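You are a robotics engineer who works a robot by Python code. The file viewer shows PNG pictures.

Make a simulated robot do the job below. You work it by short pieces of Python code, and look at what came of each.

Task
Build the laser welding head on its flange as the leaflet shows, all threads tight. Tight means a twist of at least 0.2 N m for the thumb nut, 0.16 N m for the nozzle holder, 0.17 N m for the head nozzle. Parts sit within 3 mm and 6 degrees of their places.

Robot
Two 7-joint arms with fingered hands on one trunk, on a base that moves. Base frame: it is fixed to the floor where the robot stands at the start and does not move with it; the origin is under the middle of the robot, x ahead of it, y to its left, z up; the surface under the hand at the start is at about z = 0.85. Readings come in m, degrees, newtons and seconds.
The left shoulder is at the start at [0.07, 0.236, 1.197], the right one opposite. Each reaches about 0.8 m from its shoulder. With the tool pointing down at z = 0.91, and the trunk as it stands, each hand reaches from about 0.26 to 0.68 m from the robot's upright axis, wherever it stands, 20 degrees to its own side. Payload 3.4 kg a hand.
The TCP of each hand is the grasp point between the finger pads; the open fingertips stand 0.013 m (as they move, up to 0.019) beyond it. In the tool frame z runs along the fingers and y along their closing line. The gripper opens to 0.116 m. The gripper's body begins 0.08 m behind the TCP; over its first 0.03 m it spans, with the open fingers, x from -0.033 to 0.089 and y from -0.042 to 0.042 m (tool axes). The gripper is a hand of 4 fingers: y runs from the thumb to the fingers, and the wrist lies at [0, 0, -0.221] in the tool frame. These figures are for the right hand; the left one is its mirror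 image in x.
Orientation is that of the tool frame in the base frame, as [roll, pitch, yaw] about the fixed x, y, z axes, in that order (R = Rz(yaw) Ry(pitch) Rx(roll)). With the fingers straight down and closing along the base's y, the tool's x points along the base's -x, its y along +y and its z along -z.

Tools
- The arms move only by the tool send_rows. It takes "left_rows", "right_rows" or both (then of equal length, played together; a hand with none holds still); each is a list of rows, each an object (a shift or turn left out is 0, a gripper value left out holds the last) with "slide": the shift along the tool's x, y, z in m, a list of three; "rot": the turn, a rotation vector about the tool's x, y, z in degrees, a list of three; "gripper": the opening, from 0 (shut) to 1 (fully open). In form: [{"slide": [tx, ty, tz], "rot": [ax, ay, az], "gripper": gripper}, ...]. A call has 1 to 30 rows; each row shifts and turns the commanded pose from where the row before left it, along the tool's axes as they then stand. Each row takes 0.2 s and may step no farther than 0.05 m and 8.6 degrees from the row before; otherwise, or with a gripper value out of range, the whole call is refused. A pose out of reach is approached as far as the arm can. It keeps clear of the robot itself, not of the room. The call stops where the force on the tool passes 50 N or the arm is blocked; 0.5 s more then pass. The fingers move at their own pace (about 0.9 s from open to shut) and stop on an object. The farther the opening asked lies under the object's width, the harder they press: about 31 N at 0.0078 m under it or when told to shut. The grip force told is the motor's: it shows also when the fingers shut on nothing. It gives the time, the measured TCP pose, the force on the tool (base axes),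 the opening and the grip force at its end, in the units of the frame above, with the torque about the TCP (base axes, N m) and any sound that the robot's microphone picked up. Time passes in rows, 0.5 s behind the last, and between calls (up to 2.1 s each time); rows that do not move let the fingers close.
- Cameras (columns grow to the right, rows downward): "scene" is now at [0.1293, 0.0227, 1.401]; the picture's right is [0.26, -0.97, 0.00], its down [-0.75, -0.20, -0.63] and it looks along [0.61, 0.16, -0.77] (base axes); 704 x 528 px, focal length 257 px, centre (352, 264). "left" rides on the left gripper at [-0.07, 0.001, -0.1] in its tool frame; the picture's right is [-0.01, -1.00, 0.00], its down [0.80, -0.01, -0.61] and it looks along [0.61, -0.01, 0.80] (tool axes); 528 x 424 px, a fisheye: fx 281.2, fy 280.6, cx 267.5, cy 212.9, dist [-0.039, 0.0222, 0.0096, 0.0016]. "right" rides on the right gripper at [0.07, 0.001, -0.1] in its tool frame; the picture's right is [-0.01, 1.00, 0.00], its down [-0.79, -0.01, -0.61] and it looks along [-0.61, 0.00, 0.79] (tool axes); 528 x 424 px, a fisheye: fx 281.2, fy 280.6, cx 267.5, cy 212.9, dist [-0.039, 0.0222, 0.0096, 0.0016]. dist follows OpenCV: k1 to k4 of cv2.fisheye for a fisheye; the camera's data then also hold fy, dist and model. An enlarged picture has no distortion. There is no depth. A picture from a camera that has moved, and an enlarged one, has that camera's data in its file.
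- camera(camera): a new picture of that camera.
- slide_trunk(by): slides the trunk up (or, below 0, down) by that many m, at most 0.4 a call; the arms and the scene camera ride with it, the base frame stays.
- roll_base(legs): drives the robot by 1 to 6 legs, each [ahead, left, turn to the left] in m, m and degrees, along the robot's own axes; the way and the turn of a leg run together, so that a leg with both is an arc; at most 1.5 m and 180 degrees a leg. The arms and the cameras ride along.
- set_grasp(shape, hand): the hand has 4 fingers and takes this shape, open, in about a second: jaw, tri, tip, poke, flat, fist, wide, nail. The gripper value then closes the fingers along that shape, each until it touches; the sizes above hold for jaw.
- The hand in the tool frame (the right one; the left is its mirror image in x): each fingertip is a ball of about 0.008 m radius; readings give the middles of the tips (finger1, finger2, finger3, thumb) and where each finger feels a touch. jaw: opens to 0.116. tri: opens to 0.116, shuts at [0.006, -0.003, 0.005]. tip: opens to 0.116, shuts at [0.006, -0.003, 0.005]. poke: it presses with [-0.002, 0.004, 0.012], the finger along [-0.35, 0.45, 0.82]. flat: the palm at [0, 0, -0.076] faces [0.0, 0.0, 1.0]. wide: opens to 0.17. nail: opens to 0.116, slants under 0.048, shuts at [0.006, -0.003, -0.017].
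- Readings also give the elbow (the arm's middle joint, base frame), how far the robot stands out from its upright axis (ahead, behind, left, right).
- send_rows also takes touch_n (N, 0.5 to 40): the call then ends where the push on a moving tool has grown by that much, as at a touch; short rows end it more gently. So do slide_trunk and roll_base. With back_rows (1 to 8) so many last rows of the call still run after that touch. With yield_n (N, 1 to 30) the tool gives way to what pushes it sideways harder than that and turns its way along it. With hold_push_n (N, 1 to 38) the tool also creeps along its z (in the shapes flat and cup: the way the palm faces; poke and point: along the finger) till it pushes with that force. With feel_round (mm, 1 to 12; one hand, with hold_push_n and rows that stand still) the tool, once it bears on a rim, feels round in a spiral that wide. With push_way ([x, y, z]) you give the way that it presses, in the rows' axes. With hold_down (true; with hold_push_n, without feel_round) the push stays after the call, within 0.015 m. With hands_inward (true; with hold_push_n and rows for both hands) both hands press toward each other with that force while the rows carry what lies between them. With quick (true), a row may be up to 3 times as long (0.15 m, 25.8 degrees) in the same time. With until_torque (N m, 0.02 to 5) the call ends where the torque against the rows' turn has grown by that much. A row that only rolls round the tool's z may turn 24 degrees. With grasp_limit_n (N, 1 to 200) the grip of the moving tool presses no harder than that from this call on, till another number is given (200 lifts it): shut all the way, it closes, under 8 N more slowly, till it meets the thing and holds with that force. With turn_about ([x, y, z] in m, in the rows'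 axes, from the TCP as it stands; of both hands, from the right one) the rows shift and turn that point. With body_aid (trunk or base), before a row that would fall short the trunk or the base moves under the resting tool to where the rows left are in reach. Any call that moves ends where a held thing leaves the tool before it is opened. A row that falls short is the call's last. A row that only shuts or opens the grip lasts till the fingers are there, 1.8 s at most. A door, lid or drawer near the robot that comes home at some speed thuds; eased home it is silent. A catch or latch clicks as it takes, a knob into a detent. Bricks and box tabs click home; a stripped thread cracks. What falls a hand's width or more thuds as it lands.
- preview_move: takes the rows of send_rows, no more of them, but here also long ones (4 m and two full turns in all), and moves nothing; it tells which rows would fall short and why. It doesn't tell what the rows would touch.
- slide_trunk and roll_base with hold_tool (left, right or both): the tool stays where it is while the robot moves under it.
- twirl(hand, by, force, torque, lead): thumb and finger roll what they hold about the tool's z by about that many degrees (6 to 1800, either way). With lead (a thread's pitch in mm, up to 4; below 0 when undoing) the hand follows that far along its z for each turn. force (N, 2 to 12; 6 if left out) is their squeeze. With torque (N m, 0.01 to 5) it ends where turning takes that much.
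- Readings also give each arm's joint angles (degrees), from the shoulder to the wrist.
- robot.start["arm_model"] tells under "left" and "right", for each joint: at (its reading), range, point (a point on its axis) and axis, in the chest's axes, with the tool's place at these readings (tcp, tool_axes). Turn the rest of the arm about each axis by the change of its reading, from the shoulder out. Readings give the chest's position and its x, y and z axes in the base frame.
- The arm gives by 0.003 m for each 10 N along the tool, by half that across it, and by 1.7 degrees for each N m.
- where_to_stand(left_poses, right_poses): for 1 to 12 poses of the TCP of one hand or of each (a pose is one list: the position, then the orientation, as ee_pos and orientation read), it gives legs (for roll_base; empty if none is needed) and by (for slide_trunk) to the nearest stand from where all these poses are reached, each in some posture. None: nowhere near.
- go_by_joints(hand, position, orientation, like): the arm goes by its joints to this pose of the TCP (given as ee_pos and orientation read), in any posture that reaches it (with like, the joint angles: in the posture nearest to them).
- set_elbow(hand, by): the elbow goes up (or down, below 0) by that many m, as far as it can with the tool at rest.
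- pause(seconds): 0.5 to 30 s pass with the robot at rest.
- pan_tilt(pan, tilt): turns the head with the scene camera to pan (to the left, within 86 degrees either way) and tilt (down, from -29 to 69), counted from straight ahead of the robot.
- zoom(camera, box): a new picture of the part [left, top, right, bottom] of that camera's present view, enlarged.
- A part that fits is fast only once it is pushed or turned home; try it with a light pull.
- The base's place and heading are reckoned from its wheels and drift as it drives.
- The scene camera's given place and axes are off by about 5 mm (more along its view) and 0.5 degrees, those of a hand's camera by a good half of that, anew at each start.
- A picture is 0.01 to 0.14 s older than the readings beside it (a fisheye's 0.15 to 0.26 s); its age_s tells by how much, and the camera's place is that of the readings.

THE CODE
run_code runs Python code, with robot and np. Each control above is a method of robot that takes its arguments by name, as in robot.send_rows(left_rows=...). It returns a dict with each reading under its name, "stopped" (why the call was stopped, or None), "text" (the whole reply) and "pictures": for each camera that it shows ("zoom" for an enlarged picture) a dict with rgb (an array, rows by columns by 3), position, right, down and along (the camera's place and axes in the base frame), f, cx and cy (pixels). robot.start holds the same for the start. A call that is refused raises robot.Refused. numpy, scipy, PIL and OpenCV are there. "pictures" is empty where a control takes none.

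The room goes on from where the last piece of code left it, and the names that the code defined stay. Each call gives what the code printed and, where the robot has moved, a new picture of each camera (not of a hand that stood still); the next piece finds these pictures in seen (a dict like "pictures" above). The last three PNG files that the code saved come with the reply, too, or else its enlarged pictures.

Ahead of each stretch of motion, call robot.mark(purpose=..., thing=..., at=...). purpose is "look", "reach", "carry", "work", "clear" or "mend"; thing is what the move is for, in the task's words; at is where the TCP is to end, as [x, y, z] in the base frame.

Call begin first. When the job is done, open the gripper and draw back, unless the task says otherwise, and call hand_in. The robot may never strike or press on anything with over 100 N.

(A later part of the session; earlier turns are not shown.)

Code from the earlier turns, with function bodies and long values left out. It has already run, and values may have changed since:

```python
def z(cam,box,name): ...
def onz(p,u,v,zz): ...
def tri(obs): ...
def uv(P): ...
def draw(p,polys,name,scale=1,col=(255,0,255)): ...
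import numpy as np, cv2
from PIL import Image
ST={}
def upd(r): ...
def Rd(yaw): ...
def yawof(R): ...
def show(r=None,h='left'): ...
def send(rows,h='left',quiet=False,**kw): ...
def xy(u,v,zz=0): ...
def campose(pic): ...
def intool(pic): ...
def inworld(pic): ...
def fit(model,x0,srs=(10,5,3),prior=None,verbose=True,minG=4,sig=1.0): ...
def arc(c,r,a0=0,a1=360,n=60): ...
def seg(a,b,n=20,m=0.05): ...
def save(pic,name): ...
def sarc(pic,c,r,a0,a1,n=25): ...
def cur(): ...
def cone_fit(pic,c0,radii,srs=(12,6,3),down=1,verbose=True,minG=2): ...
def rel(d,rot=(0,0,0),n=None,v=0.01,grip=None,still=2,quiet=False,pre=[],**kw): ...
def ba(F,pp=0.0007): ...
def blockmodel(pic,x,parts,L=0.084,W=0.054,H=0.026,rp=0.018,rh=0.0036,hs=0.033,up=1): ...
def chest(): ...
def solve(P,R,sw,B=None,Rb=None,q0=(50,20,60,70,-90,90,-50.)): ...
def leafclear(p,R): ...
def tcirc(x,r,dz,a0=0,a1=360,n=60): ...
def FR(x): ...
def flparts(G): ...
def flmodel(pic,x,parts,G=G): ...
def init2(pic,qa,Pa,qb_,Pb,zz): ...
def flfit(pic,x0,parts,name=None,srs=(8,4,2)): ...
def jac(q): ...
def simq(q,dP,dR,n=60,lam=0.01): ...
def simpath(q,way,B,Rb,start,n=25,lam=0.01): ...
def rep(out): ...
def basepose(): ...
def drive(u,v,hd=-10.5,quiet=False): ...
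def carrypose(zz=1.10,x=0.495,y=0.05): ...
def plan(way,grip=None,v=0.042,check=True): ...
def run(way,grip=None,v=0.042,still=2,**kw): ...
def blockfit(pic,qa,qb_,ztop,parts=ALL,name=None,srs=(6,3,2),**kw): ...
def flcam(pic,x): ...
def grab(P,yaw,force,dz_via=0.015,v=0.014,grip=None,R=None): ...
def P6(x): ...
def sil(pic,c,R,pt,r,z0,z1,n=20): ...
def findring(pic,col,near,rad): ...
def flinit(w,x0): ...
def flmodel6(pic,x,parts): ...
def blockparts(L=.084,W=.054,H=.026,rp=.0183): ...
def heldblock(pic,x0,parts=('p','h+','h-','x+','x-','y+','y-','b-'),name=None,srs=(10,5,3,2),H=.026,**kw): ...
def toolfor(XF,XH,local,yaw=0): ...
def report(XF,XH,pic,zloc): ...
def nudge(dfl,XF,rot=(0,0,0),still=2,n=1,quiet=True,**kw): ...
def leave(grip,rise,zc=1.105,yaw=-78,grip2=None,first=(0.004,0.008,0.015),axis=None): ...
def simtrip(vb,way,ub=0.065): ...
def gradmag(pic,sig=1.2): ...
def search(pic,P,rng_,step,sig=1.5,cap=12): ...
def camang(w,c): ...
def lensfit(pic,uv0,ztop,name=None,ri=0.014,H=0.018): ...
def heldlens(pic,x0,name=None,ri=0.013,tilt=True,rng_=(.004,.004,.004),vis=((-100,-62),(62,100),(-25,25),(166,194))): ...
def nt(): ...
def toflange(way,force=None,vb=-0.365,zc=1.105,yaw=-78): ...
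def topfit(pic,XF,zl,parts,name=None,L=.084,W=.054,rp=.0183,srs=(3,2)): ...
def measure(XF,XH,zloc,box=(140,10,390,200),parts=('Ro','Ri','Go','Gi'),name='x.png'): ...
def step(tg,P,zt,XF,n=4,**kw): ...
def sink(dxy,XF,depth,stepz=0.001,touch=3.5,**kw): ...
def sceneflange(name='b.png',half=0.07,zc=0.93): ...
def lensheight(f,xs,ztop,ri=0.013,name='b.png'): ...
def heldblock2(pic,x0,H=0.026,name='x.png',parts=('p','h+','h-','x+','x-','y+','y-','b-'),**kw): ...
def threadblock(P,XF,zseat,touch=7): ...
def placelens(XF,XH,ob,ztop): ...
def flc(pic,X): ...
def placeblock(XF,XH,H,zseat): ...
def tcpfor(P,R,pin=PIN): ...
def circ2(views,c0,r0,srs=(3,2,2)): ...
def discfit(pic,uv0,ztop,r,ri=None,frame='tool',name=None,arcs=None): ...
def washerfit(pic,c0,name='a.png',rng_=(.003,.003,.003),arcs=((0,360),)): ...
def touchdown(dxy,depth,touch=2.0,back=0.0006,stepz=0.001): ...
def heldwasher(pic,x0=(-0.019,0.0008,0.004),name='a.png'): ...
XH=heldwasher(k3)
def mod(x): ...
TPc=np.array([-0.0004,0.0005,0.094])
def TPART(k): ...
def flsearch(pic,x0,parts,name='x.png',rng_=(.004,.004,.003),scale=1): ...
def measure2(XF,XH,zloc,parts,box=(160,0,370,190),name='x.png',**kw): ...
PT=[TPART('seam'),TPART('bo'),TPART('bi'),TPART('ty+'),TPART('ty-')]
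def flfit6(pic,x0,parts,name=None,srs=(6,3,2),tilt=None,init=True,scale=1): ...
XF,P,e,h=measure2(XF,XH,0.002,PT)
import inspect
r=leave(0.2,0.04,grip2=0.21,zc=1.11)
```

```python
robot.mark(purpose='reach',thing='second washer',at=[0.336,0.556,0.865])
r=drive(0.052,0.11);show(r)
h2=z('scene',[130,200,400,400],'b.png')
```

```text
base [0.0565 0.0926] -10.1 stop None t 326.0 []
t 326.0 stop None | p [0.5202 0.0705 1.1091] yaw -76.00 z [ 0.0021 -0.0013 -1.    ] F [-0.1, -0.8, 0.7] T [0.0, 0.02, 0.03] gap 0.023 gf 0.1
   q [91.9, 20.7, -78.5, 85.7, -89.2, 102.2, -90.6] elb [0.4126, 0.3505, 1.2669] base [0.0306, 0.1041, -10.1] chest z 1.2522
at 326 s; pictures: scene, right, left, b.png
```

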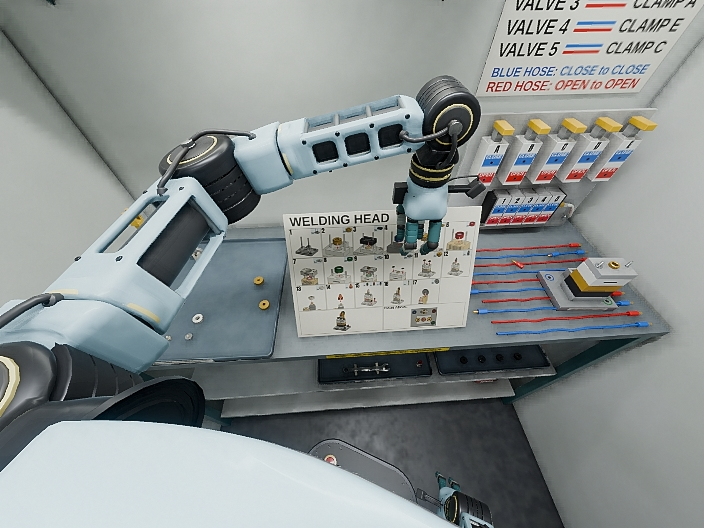

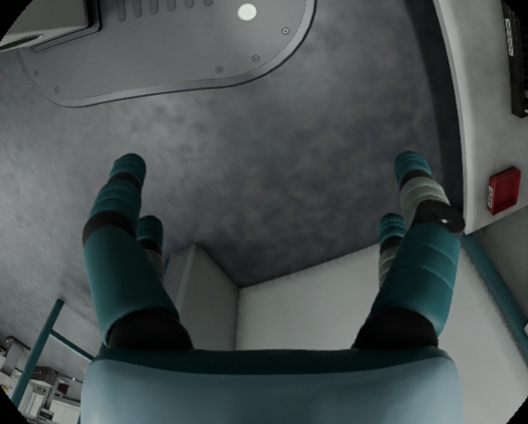

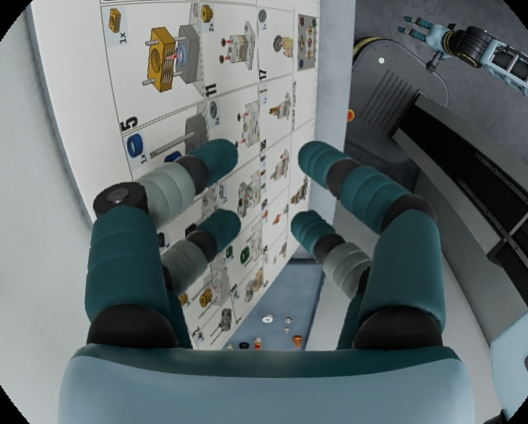

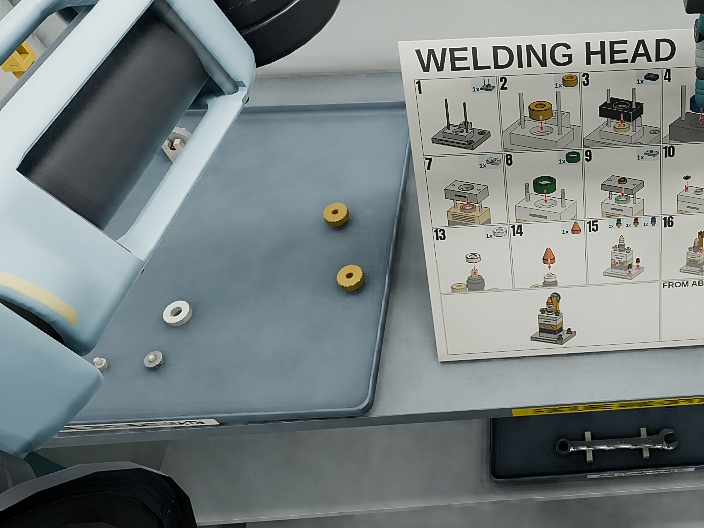

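```python
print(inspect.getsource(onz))
for nm,px,zz in [('washer',(153,358),0.864),('peg',(100,361),0.866),('cer',(177,311),0.863),('nut1',(350,274),0.871),('nut2',(336,211),0.871)]:
    P=onz(h2,*px,zz) if len(inspect.signature(onz).parameters)==4 else onz(h2,px,zz)
    print(nm,P,uv(P))
h3=z('scene',[155,300,215,350],'a.png')
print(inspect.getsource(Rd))
```

```text
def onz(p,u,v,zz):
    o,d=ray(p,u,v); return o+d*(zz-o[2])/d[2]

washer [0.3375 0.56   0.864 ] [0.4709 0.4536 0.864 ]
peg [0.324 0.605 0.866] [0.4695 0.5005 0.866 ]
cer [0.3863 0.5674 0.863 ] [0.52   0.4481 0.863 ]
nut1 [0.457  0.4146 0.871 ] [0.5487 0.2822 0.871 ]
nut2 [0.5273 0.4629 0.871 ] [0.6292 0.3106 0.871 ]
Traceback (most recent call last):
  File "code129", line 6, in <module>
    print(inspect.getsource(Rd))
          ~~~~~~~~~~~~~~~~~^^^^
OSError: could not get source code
at 326 s; pictures: a.png
```

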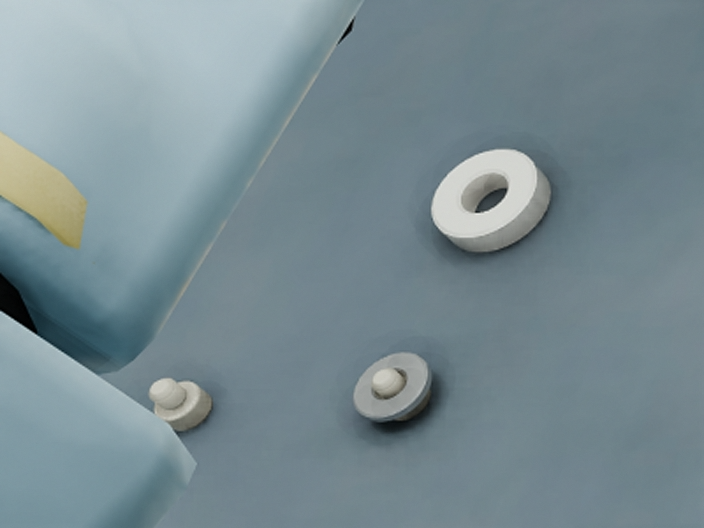

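```python
print(PT)
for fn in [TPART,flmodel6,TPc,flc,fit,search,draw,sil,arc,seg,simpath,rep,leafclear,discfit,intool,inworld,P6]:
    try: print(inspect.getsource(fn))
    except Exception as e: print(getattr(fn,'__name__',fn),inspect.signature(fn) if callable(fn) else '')
print(uv(onz(h2,153,412,0.854)),uv(onz(h2,153,419,0.86)))
```

```text
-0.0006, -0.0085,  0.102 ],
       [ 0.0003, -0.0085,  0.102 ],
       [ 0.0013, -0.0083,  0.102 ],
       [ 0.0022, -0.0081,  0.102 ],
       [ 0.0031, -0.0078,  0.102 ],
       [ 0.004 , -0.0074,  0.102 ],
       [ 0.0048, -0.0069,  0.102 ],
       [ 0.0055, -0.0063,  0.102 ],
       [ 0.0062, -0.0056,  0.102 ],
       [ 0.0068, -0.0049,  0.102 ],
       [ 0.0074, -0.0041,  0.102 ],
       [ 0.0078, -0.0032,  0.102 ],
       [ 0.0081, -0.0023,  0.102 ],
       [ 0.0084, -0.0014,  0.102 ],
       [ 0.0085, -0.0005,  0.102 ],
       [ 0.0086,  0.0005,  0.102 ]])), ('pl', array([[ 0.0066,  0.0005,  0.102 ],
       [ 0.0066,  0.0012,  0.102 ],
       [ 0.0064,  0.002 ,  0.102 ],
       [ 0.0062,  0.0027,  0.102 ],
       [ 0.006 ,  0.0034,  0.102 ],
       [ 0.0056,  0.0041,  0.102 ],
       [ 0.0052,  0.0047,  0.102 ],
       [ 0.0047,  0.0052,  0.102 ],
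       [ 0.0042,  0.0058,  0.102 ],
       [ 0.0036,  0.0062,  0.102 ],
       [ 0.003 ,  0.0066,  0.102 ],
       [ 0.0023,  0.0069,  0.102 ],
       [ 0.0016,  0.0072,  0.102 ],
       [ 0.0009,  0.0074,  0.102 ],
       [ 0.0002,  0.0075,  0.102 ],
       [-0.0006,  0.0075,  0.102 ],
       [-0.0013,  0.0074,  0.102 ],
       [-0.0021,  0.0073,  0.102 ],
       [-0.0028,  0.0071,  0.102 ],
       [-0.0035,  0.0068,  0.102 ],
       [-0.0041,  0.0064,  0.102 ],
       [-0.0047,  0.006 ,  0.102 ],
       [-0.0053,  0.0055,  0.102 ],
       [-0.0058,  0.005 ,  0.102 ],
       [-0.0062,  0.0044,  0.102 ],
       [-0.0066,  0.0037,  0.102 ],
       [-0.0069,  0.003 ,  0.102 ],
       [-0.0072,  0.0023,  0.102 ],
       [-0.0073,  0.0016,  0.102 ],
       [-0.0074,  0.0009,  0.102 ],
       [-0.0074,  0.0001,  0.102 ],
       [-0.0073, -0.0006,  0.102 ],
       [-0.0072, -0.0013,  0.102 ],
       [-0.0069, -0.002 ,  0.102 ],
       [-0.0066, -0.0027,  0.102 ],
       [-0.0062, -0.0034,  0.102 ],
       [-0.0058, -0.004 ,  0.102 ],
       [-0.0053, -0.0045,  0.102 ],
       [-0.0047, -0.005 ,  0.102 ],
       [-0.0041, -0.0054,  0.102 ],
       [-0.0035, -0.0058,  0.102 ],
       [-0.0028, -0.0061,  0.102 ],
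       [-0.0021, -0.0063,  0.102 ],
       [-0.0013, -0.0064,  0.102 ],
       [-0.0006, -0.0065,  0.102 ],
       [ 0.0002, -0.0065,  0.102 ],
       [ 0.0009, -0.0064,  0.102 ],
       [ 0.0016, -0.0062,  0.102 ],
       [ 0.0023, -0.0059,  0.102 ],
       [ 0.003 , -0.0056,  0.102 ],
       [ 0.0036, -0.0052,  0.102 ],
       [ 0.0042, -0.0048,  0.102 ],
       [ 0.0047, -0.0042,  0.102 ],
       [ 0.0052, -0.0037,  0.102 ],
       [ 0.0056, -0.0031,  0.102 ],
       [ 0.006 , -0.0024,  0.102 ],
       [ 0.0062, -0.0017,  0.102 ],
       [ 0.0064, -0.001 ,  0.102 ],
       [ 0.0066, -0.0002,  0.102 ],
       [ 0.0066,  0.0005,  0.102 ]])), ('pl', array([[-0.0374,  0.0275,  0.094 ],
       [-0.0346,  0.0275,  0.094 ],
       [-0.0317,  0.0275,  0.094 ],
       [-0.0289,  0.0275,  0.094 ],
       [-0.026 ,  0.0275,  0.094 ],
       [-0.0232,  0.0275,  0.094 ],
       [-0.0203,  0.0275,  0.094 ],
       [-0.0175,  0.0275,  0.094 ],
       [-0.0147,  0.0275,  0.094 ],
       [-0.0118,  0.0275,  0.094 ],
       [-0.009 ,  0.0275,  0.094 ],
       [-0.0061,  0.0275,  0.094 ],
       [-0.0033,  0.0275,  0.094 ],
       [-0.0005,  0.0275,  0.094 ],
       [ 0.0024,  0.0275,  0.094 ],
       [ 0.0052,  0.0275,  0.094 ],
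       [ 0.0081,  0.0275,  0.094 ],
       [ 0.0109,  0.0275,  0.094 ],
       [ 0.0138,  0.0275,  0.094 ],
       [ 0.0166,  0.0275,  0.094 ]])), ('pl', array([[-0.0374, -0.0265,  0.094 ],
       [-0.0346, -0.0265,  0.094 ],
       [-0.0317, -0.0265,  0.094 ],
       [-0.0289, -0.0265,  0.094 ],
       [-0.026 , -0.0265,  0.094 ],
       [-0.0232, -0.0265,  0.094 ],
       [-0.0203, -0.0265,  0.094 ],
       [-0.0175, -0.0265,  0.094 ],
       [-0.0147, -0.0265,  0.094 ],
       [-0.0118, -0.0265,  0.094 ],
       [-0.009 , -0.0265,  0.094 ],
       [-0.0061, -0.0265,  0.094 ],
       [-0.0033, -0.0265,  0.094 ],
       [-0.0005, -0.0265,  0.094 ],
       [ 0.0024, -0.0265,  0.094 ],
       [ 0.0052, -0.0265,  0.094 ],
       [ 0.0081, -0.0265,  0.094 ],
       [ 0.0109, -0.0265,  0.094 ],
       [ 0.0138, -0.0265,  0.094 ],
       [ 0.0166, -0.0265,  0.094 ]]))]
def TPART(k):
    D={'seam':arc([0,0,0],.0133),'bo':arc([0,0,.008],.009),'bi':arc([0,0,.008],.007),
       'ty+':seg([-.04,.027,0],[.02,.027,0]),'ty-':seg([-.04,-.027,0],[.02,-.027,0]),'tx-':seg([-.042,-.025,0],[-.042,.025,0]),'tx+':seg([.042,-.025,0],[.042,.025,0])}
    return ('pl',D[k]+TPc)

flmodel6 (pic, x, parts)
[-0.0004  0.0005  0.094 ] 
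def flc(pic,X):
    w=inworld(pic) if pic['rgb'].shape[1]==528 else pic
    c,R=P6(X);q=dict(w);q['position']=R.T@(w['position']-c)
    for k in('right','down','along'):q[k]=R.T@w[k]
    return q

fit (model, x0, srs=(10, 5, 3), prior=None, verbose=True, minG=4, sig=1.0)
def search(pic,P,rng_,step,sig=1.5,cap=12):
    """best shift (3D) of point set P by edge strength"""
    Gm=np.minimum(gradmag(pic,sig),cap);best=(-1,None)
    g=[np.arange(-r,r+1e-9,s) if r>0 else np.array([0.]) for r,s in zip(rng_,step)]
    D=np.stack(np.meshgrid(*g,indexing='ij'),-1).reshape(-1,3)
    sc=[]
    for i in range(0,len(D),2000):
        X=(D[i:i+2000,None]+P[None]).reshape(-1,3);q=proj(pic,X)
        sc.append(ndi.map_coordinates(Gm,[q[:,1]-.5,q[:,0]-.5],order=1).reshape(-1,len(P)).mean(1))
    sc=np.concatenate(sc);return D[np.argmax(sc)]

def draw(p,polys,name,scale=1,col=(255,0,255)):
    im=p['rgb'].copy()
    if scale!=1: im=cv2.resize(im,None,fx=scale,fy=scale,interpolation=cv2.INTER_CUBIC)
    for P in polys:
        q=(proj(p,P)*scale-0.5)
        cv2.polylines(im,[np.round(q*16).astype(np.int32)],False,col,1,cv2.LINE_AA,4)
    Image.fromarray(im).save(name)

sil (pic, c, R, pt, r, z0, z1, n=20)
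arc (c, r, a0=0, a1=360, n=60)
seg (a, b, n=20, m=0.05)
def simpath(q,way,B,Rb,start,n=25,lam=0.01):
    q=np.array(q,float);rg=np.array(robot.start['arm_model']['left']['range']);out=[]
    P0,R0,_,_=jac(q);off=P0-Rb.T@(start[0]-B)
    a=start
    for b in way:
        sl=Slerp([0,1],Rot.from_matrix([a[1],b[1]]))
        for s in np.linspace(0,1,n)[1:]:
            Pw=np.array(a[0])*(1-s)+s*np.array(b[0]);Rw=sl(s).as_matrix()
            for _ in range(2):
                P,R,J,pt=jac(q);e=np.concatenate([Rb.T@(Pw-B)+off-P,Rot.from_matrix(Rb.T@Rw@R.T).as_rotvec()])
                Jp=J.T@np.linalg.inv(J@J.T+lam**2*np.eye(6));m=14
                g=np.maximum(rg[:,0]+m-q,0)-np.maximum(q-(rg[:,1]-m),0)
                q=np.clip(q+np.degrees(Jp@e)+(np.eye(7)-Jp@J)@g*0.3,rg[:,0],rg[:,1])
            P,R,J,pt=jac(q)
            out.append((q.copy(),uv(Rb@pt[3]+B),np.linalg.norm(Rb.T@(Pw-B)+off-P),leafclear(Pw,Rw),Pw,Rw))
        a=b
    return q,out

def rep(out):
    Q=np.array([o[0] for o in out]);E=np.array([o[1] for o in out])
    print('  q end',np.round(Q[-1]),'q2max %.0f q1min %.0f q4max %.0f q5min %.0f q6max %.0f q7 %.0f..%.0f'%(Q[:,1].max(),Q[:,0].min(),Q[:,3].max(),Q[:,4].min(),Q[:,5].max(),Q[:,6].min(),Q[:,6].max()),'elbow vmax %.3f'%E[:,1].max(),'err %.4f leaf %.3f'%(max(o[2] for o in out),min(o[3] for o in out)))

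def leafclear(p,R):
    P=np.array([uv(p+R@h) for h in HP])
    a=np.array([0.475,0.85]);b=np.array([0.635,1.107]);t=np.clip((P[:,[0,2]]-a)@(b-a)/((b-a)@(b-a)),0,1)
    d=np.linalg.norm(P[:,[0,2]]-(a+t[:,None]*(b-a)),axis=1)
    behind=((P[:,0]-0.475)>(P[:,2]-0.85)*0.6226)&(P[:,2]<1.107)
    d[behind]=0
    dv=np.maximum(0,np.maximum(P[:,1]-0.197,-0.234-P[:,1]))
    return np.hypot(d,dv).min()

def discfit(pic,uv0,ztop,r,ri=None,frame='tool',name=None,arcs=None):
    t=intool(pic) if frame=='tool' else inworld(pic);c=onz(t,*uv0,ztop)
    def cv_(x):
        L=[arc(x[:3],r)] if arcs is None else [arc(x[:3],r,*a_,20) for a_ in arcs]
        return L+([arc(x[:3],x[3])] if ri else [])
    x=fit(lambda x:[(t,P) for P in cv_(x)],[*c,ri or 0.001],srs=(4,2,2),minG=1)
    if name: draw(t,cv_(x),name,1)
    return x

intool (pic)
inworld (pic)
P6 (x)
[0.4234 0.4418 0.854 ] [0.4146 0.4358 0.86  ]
at 326 s; pictures: none, as the robot has not moved
```

```python
W=np.array([0.337,0.558,0.863]);R=Rd(100);T=tcpfor(W,R)
way=[(xy(0.505,0.26,1.07),Rd(10)),(T+[0,0,.085],R),(T+[0,0,.035],R)]
rows,ok=plan(way,0.23);print(len(rows),ok)
```

```text
q end [  74.  119. -106.  125. -101.   61.   28.] q2max 124 q1min 74 q4max 135 q5min -101 q6max 102 q7 -87..28 elbow vmax 0.551 err 0.0000 leaf 0.046
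   26 every row is in reach
26 True
at 326 s; pictures: scene
```

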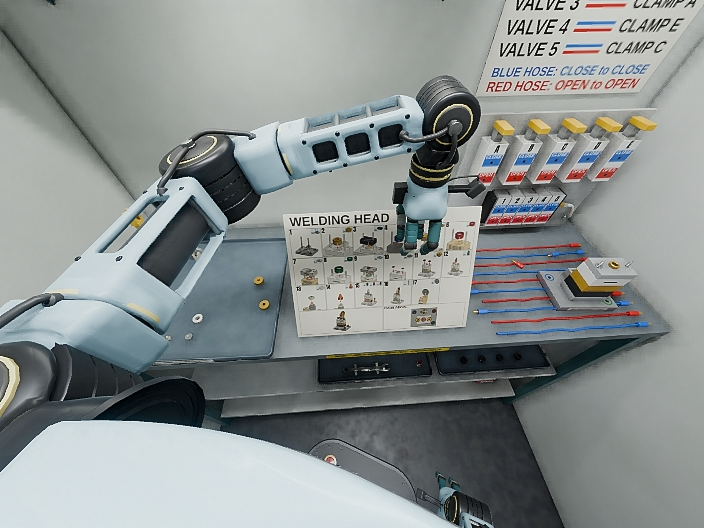

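```python
robot.mark(purpose='reach',thing='second washer',at=T.tolist())
r=run(way,grip=0.23)
h=z('left',[200,60,340,200],'a.png')
t=intool(h);pc,Rc=campose(h);print(Rc.T@(W-pc))
```

```text
q end [  74.  119. -106.  125. -101.   61.   28.] q2max 124 q1min 74 q4max 135 q5min -101 q6max 102 q7 -87..28 elbow vmax 0.551 err 0.0000 leaf 0.046
   26 every row is in reach
t 332.6 stop None | p [0.3415 0.5395 0.903 ] yaw 99.80 z [-0. -0. -1.] F [-0.9, 0.6, 0.6] T [0.0, 0.0, 0.0] gap 0.0254 gf 0.0
   q [71.9, 118.5, -104.0, 125.3, -100.9, 60.7, 28.3] elb [0.0844, 0.5973, 1.2777] base [0.0305, 0.1041, -10.1] chest z 1.2512
   > left_mean force: [-0.03, -0.18, -0.29]
   > right_mean force: [0.06, -0.11, -0.19]
   > left joints allow a turn about the tool's z of: [200.0, -140.0]
   cam-pose [0.3415 0.5393 0.9032] yaw 99.72 z [-0.0005 -0.0003 -1.    ]
[-0.0191  0.0012  0.0402]
at 333 s; pictures: scene, left, a.png
```

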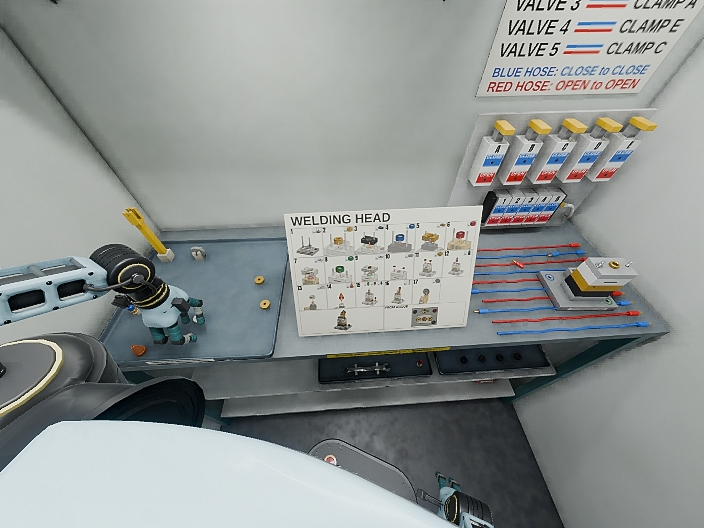

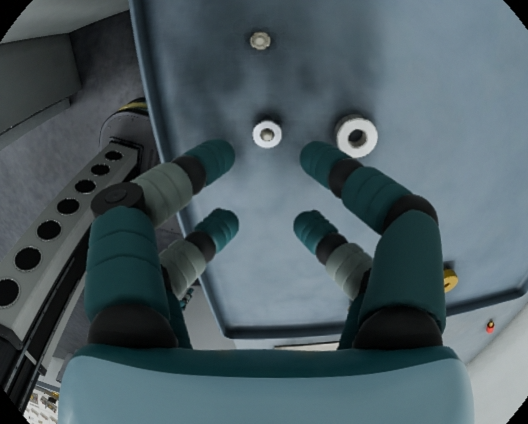

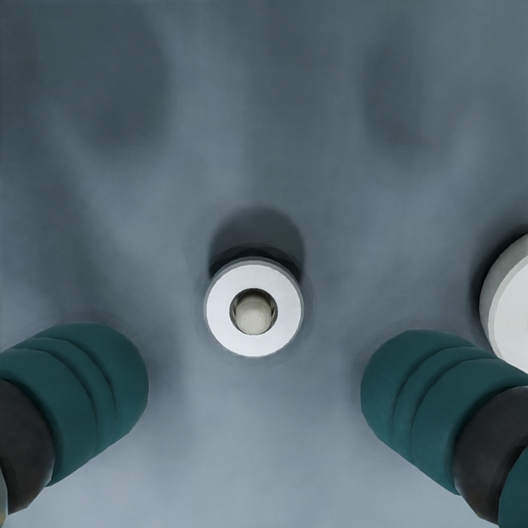

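```python
c0=onz(t,254,308,0.040);print(c0)
x=washerfit(h,c0,'a.png');print(x, pc+Rc@x[:3])
xc=discfit(seen['left'],(356,136),0.041,0.012) ;print('ceramic',xc)
```

```text
[-0.0157  0.0008  0.04  ]
fit [-0.0156  0.0008  0.0391] n 100 of 100 inl 0.81 med 0.55 px
[-0.0156  0.0008  0.0391] [0.338  0.5546 0.8641]
fit [-0.015  -0.0495  0.0407  0.001 ] n 60 of 60 inl 0.98 med 0.17 px
ceramic [-0.015  -0.0495  0.0407  0.001 ]
at 333 s; pictures: a.png
```

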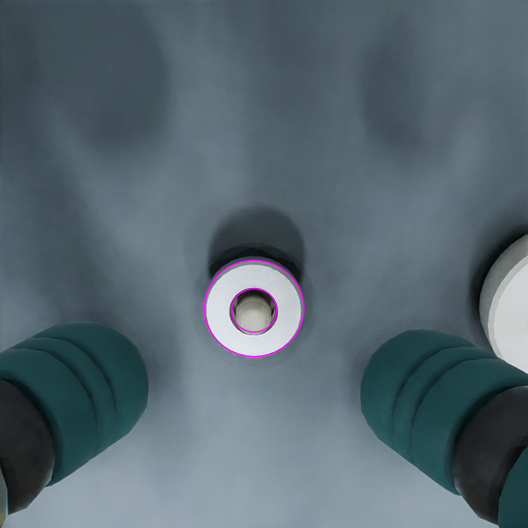

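```python
rows=[{'slide':[0.0022,-0.0001,0.008]},{'slide':[0.0012,0,0.011]},{'slide':[0,0,0.0075]},{'slide':[0,0,0.003]},{},{}]
r=send(rows)
h=z('left',[200,90,340,230],'a.png');t=intool(h)
x=washerfit(h,np.array([-0.019,0.0009,0.0095]),'a.png');print(x)
```

```text
t 333.9 stop None | p [0.3433 0.5374 0.8727] yaw 99.80 z [ 0.0003 -0.0017 -1.    ] F [-0.5, 0.1, -0.3] T [0.02, 0.0, -0.01] gap 0.0254 gf 0.2
   q [70.3, 114.1, -107.8, 122.2, -103.5, 55.6, 30.7] elb [0.1045, 0.601, 1.2745] base [0.0305, 0.1041, -10.1] chest z 1.2512
   > left_mean force: [0.22, 0.09, -0.76]
   > right_mean force: [-0.18, 0.01, -0.03]
   > left joints allow a turn about the tool's z of: [200.0, -140.0]
fit [-0.0189  0.003   0.0103] n 100 of 100 inl 0.68 med 0.66 px
[-0.0189  0.003   0.0103]
at 334 s; pictures: scene, left, a.png
```

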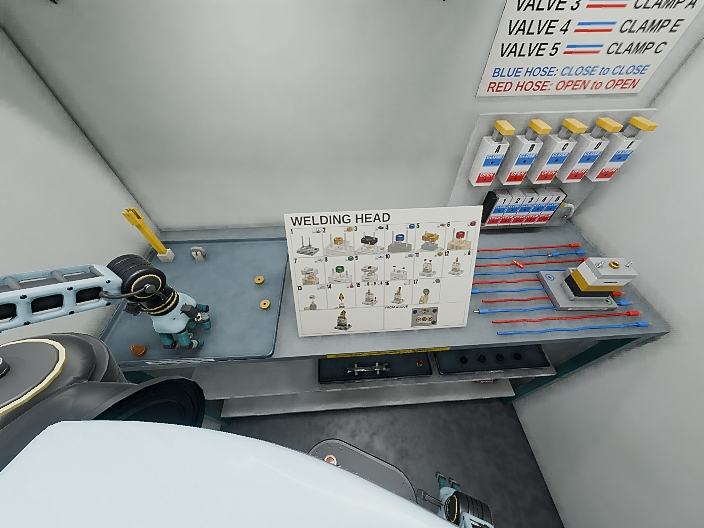

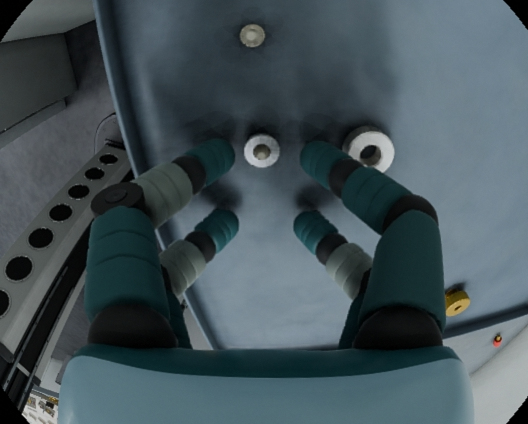

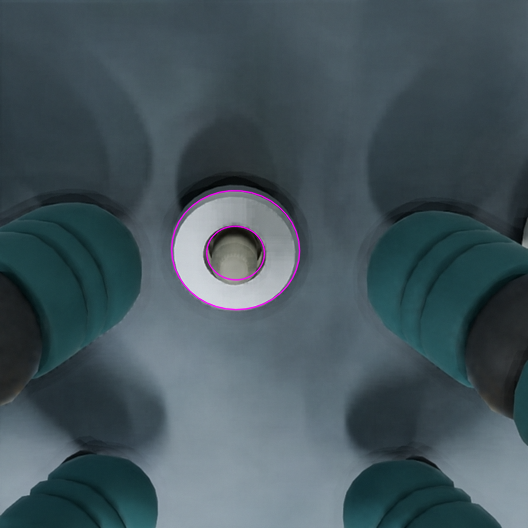

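```python
r=touchdown((0.0,0.0017),0.009)
h=z('left',[200,90,340,230],'a.png');t=intool(h)
x=washerfit(h,np.array([-0.019,0.0009,0.004]),'a.png');print(x)
```

```text
t 336.3 stop None | p [0.3409 0.5381 0.869 ] yaw 99.80 z [-0. -0. -1.] F [0.0, 0.1, 0.4] T [-0.06, -0.02, -0.01] gap 0.0255 gf 0.2
   q [69.8, 113.9, -108.5, 122.2, -104.2, 54.6, 31.2] elb [0.1045, 0.601, 1.2745] base [0.0305, 0.1041, -10.1] chest z 1.2512
   > left joints allow a turn about the tool's z of: [200.0, -140.0]
   > a touch in row 8; it went on from row 11
fit [-0.0194  0.      0.0047] n 100 of 100 inl 0.61 med 0.72 px
[-0.0194  0.      0.0047]
at 336 s; pictures: scene, left, a.png
```

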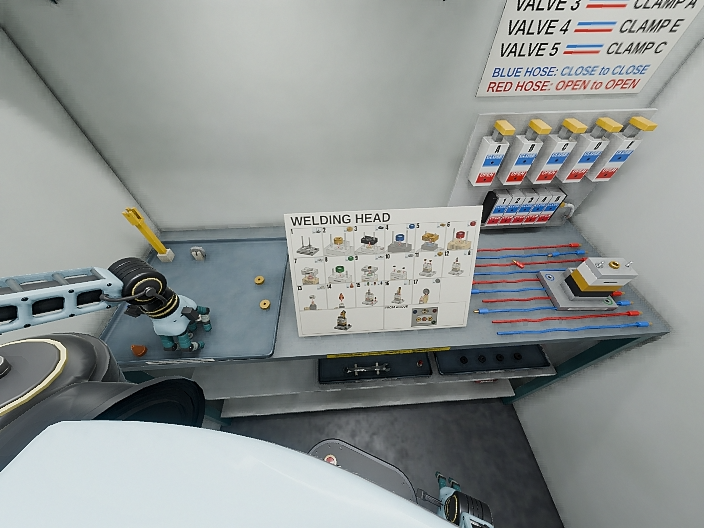

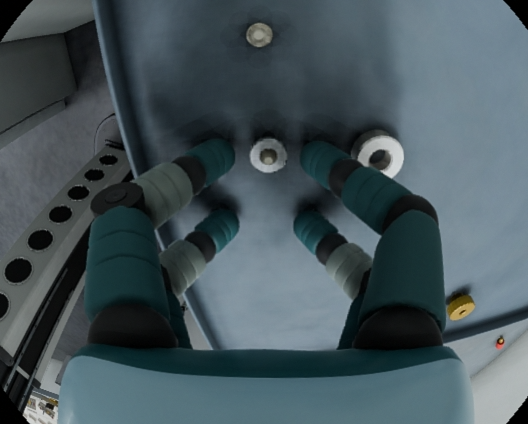

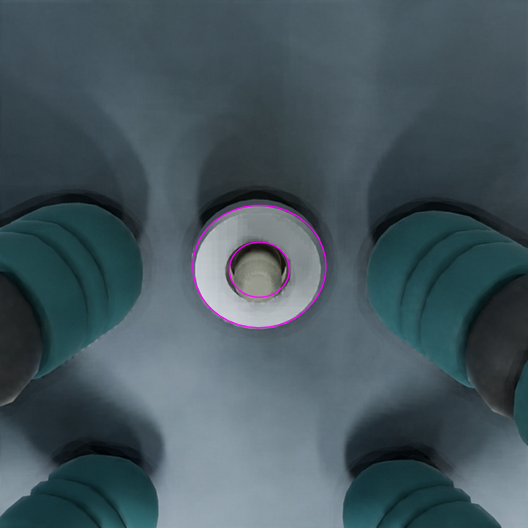

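```python
r=send([{'gripper':0.0}]+[{}]*5,grasp_limit_n=5);print(r['left_fingertips'],r.get('left_touch'))
h=z('left',[200,90,340,230],'a.png')
```

```text
t 338.3 stop None | p [0.3414 0.5379 0.8695] yaw 99.80 z [-0. -0. -1.] F [0.7, 0.3, 0.2] T [0.01, 0.0, 0.01] gap 0.0045 gf 4.7
   q [69.8, 113.8, -108.4, 122.2, -104.2, 54.7, 31.2] elb [0.1049, 0.5992, 1.2721] base [0.0305, 0.1041, -10.1] chest z 1.2512
   > left_mean force: [0.06, 0.19, 0.44]
   > left_touch: [[-0.0182, 0.0086, 0.0062], -, -, [-0.0191, -0.0065, 0.0052]]
   > right_mean force: [-0.21, 0.14, -0.11]
   > left joints allow a turn about the tool's z of: [200.0, -140.0]
[[-0.019, 0.013, 0.0049], [0.0188, 0.006, 0.0039], [0.0187, -0.0055, 0.0042], [-0.0179, -0.0136, 0.0053]] [[-0.0182, 0.0086, 0.0062], None, None, [-0.0191, -0.0065, 0.0052]]
at 338 s; pictures: scene, left, a.png
```

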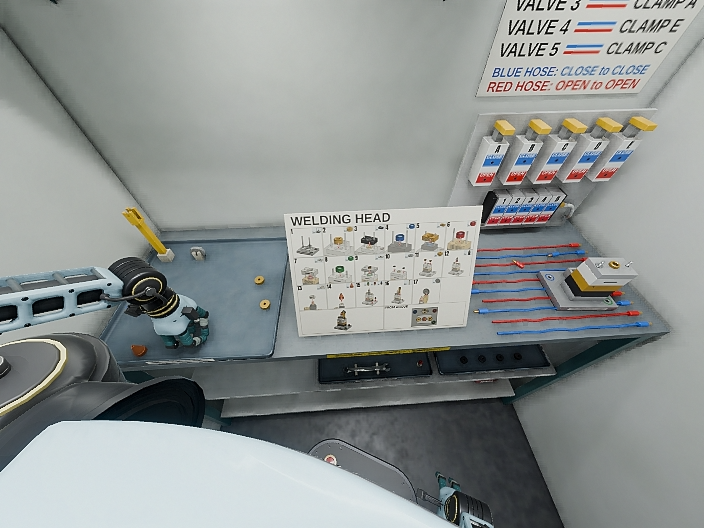

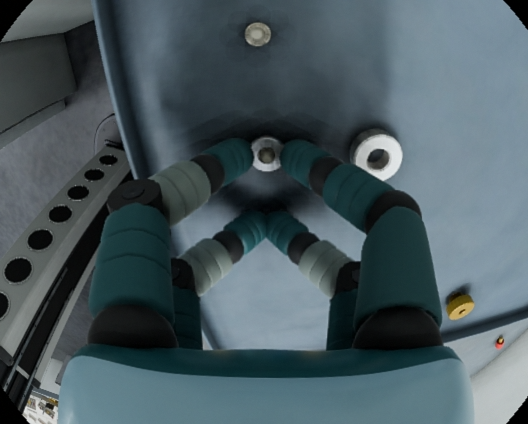

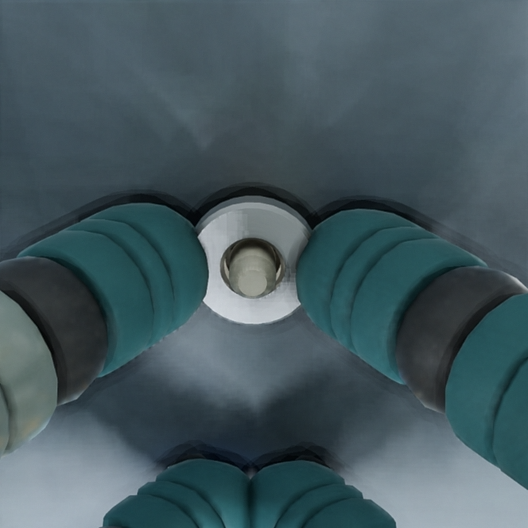

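```python
robot.mark(purpose='carry',thing='second washer',at=(P6(XF)[0]+P6(XF)[1]@np.array([-0.033-0.019,0,0.11])).tolist())
r=send([{'slide':[0,0,-d]} for d in (0.0008,0.0012,0.002,0.003,0.004,0.005,0.004)]+[{},{}]);print(r['left_fingertips'],r.get('left_touch'))
h=z('left',[200,90,340,230],'a.png')
XHn=heldwasher(h);print(XHn)
```

```text
t 340.3 stop None | p [0.3406 0.5372 0.8887] yaw 99.80 z [-0. -0. -1.] F [-0.5, -0.2, -0.3] T [-0.01, 0.01, 0.05] gap 0.0031 gf 4.9
   q [70.0, 116.4, -105.1, 124.3, -102.2, 57.8, 29.9] elb [0.094, 0.5987, 1.2769] base [0.0306, 0.1041, -10.1] chest z 1.2512
   > left_mean force: [-0.04, -0.11, 0.15]
   > left_touch: [[-0.0176, 0.0069, 0.0125], -, -, [-0.0179, -0.0086, 0.0113]]
   > right_mean force: [-0.31, -0.31, -0.18]
   > left joints allow a turn about the tool's z of: [200.0, -140.0]
[[-0.019, 0.0064, 0.0027], [0.0188, 0.006, 0.0039], [0.0187, -0.0055, 0.0042], [-0.0183, -0.0082, 0.0026]] [[-0.0176, 0.0069, 0.0125], None, None, [-0.0179, -0.0086, 0.0113]]
fit [-0.0203 -0.0005  0.0053  0.065  -0.0241  0.0043] n 87 of 110 inl 0.83 med 0.37 px
[-0.0203 -0.0005  0.0053  0.      0.065  -0.0241]
at 340 s; pictures: scene, left, a.png
```

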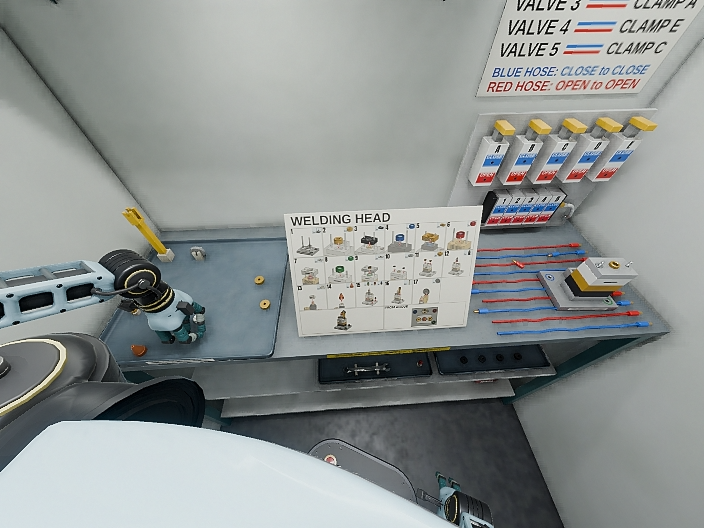

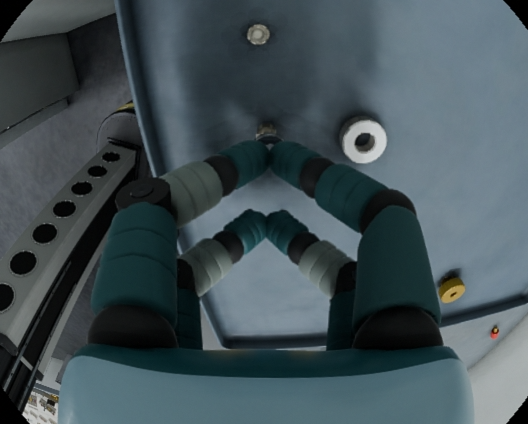

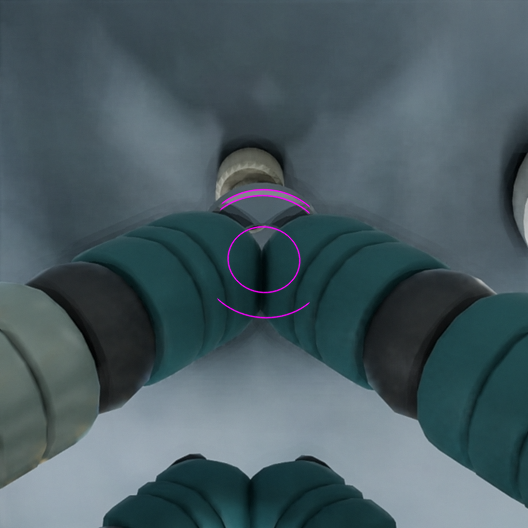

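```python
h=z('left',[235,110,300,175],'a.png')
h2=z('scene',[155,305,225,360],'b.png')
print(ST['left_fingertips'],ST['left_touch'],ST['left_gripper_force'])
```

```text
[[-0.019, 0.0064, 0.0027], [0.0188, 0.006, 0.0039], [0.0187, -0.0055, 0.0042], [-0.0183, -0.0082, 0.0026]] [[-0.0176, 0.0069, 0.0125], None, None, [-0.0179, -0.0086, 0.0113]] 4.9
at 340 s; pictures: a.png, b.png
```

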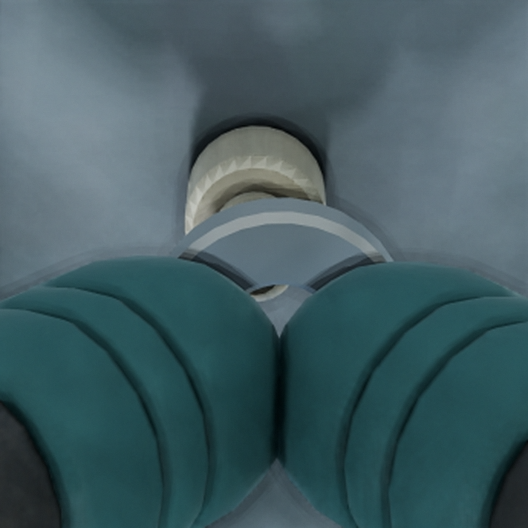

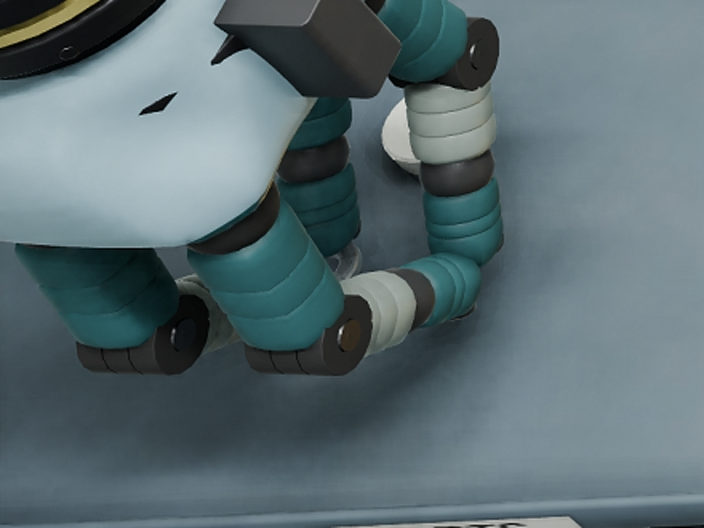

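```python
hA=h
r=upd(robot.pause(seconds=2.0));print(r['left_fingertips'],r.get('left_touch'),r['left_gripper_force'])
h=z('left',[235,110,300,175],'a.png')
d=np.abs(h['rgb'].astype(int)-hA['rgb'].astype(int)).sum(2)
Image.fromarray(np.clip(d*3,0,255).astype(np.uint8)).save('b.png')
```

```text
[[-0.019, 0.0064, 0.0027], [0.0188, 0.006, 0.0039], [0.0187, -0.0055, 0.0042], [-0.0183, -0.0082, 0.0026]] [[-0.0182, 0.0059, 0.0119], None, None, [-0.0185, -0.0087, 0.0113]] 4.8
at 342 s; pictures: scene, a.png, b.png
```

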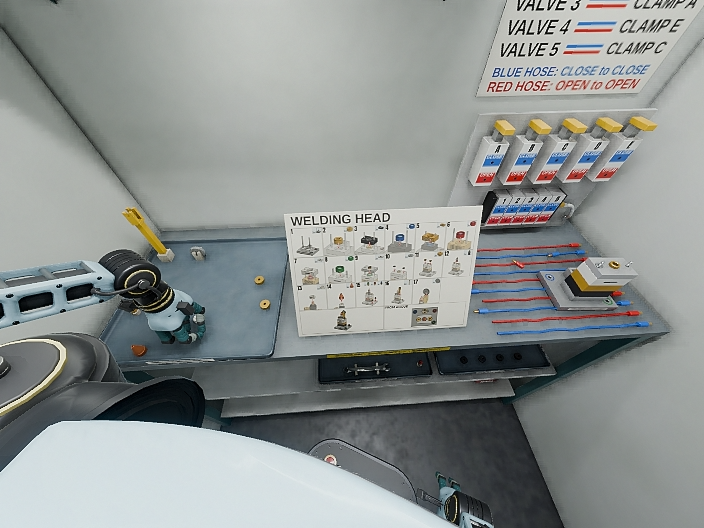

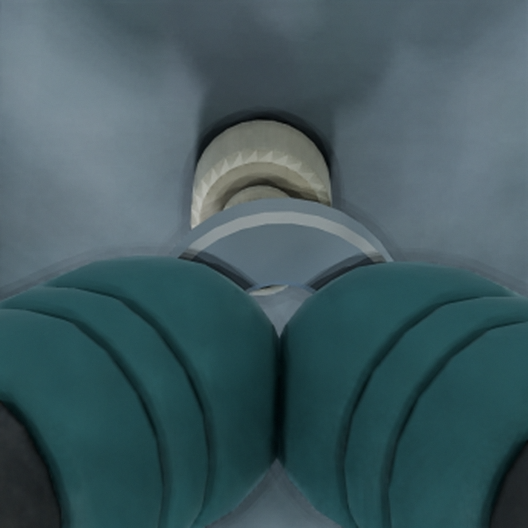

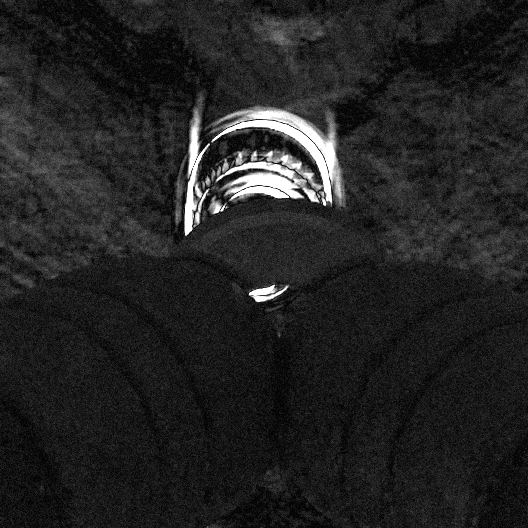

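```python
def heldwasher2(pic,x0=(-0.018,-0.0008,0.011),name='a.png'):
    t=intool(pic);zz=x0[2]
    def cv_(x): return [arc([x[0],x[1],zz+0.0003],.008,128,232,30),arc([x[0],x[1],zz+0.002],.008,128,232,30),arc([x[0],x[1],zz],.0076,128,232,30)]
    d=search(t,np.concatenate(cv_(x0)),(.002,.002,0),(.0001,.0001,1))
    x=fit(lambda x:[(t,P) for P in cv_(x)],np.array(x0[:2])+d[:2],srs=(4,3,2),minG=1)
    draw(t,cv_(x)+[arc([x[0],x[1],zz],.0036)],name,1);return np.array([x[0],x[1],zz,0,0,0])
XHn=heldwasher2(h);print(XHn)
p,R=cur()
r=toflange([(p+[0,0,.06],R),(xy(0.505,0.26,1.07),Rd(100))],zc=1.11,yaw=102)
print(ST['left_fingertips'],ST['left_touch'])
```

```text
fit [-0.0181 -0.0005] n 66 of 90 inl 0.79 med 0.65 px
[-0.0181 -0.0005  0.011   0.      0.      0.    ]
  q end [ 93.  20. -80.  83. -88. 102.  86.] q2max 123 q1min 70 q4max 135 q5min -102 q6max 102 q7 26..88 elbow vmax 0.554 err 0.0000 leaf 0.055
   17 every row is in reach
t 344.7 stop stopped in row 10 (left hand): the held thing left the tool; the commanded pose is now the measured one | p [0.4249 0.3644 1.0701] yaw 100.30 z [-0.0006  0.0034 -1.    ] F [-0.5, 1.5, -0.5] T [-0.06, -0.04, 0.01] gap 0.0002 gf 4.4
   q [78.2, 88.2, -70.1, 132.0, -85.0, 96.4, 64.4] elb [0.2236, 0.5881, 1.2576] base [0.0306, 0.104, -10.1] chest z 1.2539
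   > left joints allow a turn about the tool's z of: [230.0, -100.0]
   > heard: thud
   > stopped in row 10 (left hand): the held thing left the tool; the commanded pose is now the measured one
   cam-pose [0.4248 0.3647 1.0688] yaw 100.34 z [ 0.0035  0.0029 -1.    ]
[[-0.0191, 0.0059, 0.0048], [0.0188, 0.0066, 0.0051], [0.0193, -0.0061, 0.0044], [-0.0175, -0.0061, 0.0049]] [[-0.0182, 0.0059, 0.0119], None, None, [-0.0185, -0.0087, 0.0113]]
at 345 s; pictures: scene, left, a.png
```

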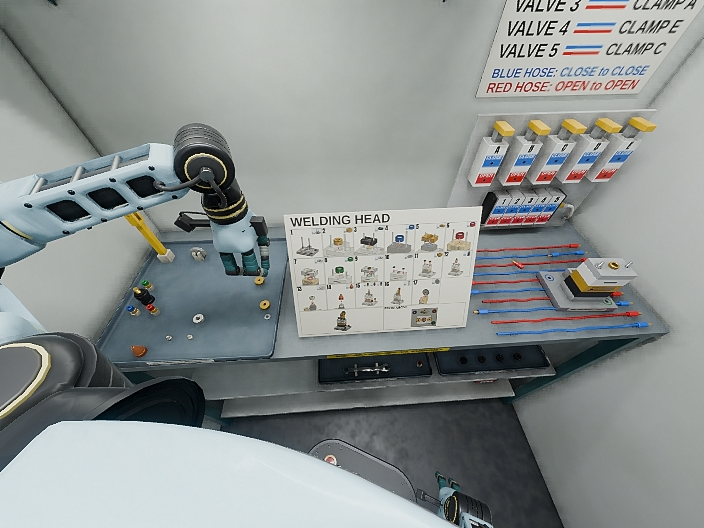

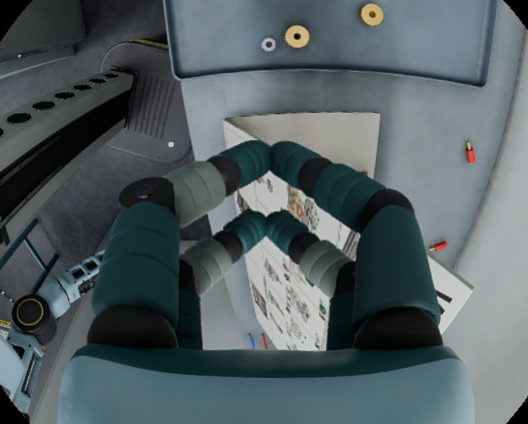

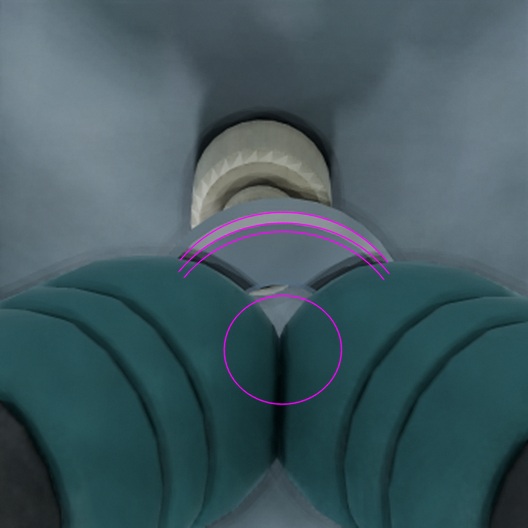

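```python
h=z('left',[220,0,400,110],'a.png')
h2=z('scene',[200,250,320,370],'b.png')
pl=robot.camera(camera='left')['pictures']['left']
```

```text
at 345 s; pictures: a.png, b.png
```

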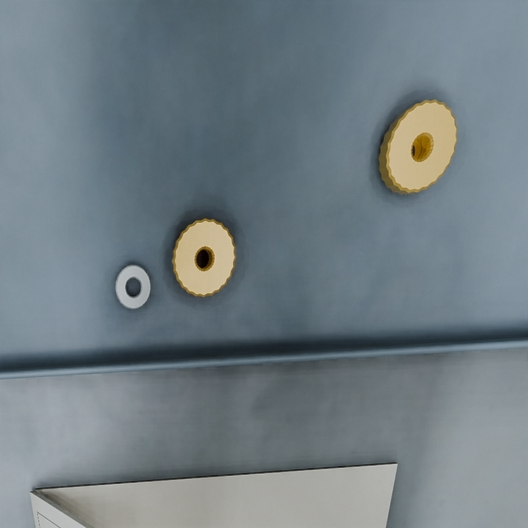

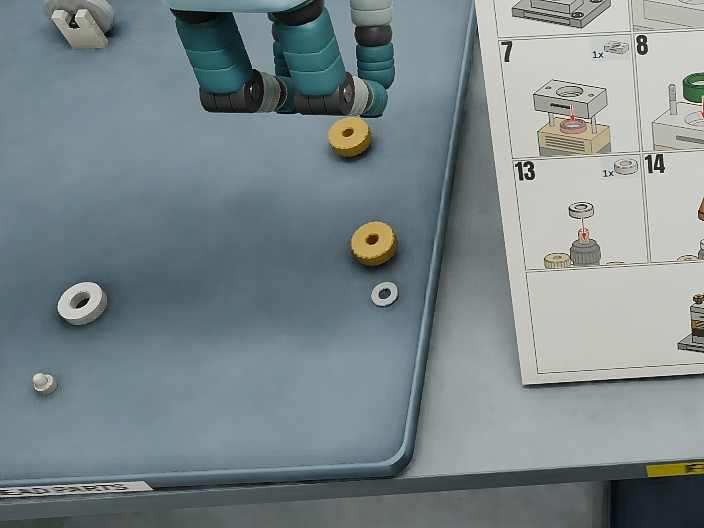

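```python
w=inworld(h) if h['rgb'].shape[1]==528 else h
Pw=onz(w,133,286,0.856);Pn=onz(w,204,257,0.871);Pn2=onz(w,421,146,0.871)
print('washer',Pw,uv(Pw),'nut1',Pn,uv(Pn),'nut2',Pn2,uv(Pn2))
print('scene washer',uv(onz(h2,384,293,0.856)),'nut',uv(onz(h2,373,239,0.871)))
print('tri',uv(tri([(w,133,286),(h2,384,293)])[0]) if False else '')
for px in [(30,366),(133,358),(300,345)]: print('rim base',uv(onz(w,*px,0.854)))
for px in [(30,372),(133,366),(300,354)]: print('rim top',uv(onz(w,*px,0.862)))
for px in [(424,293),(433,293),(440,293)]: print('scene rim',uv(onz(h2,*px,0.854)),uv(onz(h2,*px,0.862)))
h3=z('scene',[250,295,290,330],'a.png')
h4=z('left',[245,20,325,100],'b.png')
print(robot.start.keys())
```

```text
washer [0.415  0.4209 0.856 ] [0.5097 0.2991 0.856 ] nut1 [0.441  0.4363 0.871 ] [0.5389 0.3073 0.871 ] nut2 [0.5111 0.4832 0.871 ] [0.6188 0.3344 0.871 ]
scene washer [0.5185 0.276  0.856 ] nut [0.5467 0.2833 0.871 ]
tri 
rim base [0.4596 0.2719 0.854 ]
rim base [0.5079 0.2716 0.854 ]
rim base [0.5846 0.2713 0.854 ]
rim top [0.4604 0.2705 0.862 ]
rim top [0.5077 0.2695 0.862 ]
rim top [0.5831 0.2688 0.862 ]
scene rim [0.5184 0.2529 0.854 ] [0.5139 0.2505 0.862 ]
scene rim [0.5181 0.2475 0.854 ] [0.5137 0.2452 0.862 ]
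scene rim [0.5179 0.2434 0.854 ] [0.5135 0.2411 0.862 ]
dict_keys(['stopped', 'text', 'time', 'left_ee_pos', 'left_orientation', 'left_force', 'left_wrist_torque', 'left_finger_gap', 'left_gripper_force', 'left_shape', 'left_fingertips', 'left_joint angles', 'left_elbow', 'right_ee_pos', 'right_orientation', 'right_force', 'right_wrist_torque', 'right_finger_gap', 'right_gripper_force', 'right_shape', 'right_fingertips', 'right_joint angles', 'right_elbow', 'trunk travel left (down, up)', 'robot x, y, heading', 'stands out', 'chest position', 'chest axes', 'head pan, tilt', 'pictures', 'arm_model'])
at 345 s; pictures: a.png, b.png
```

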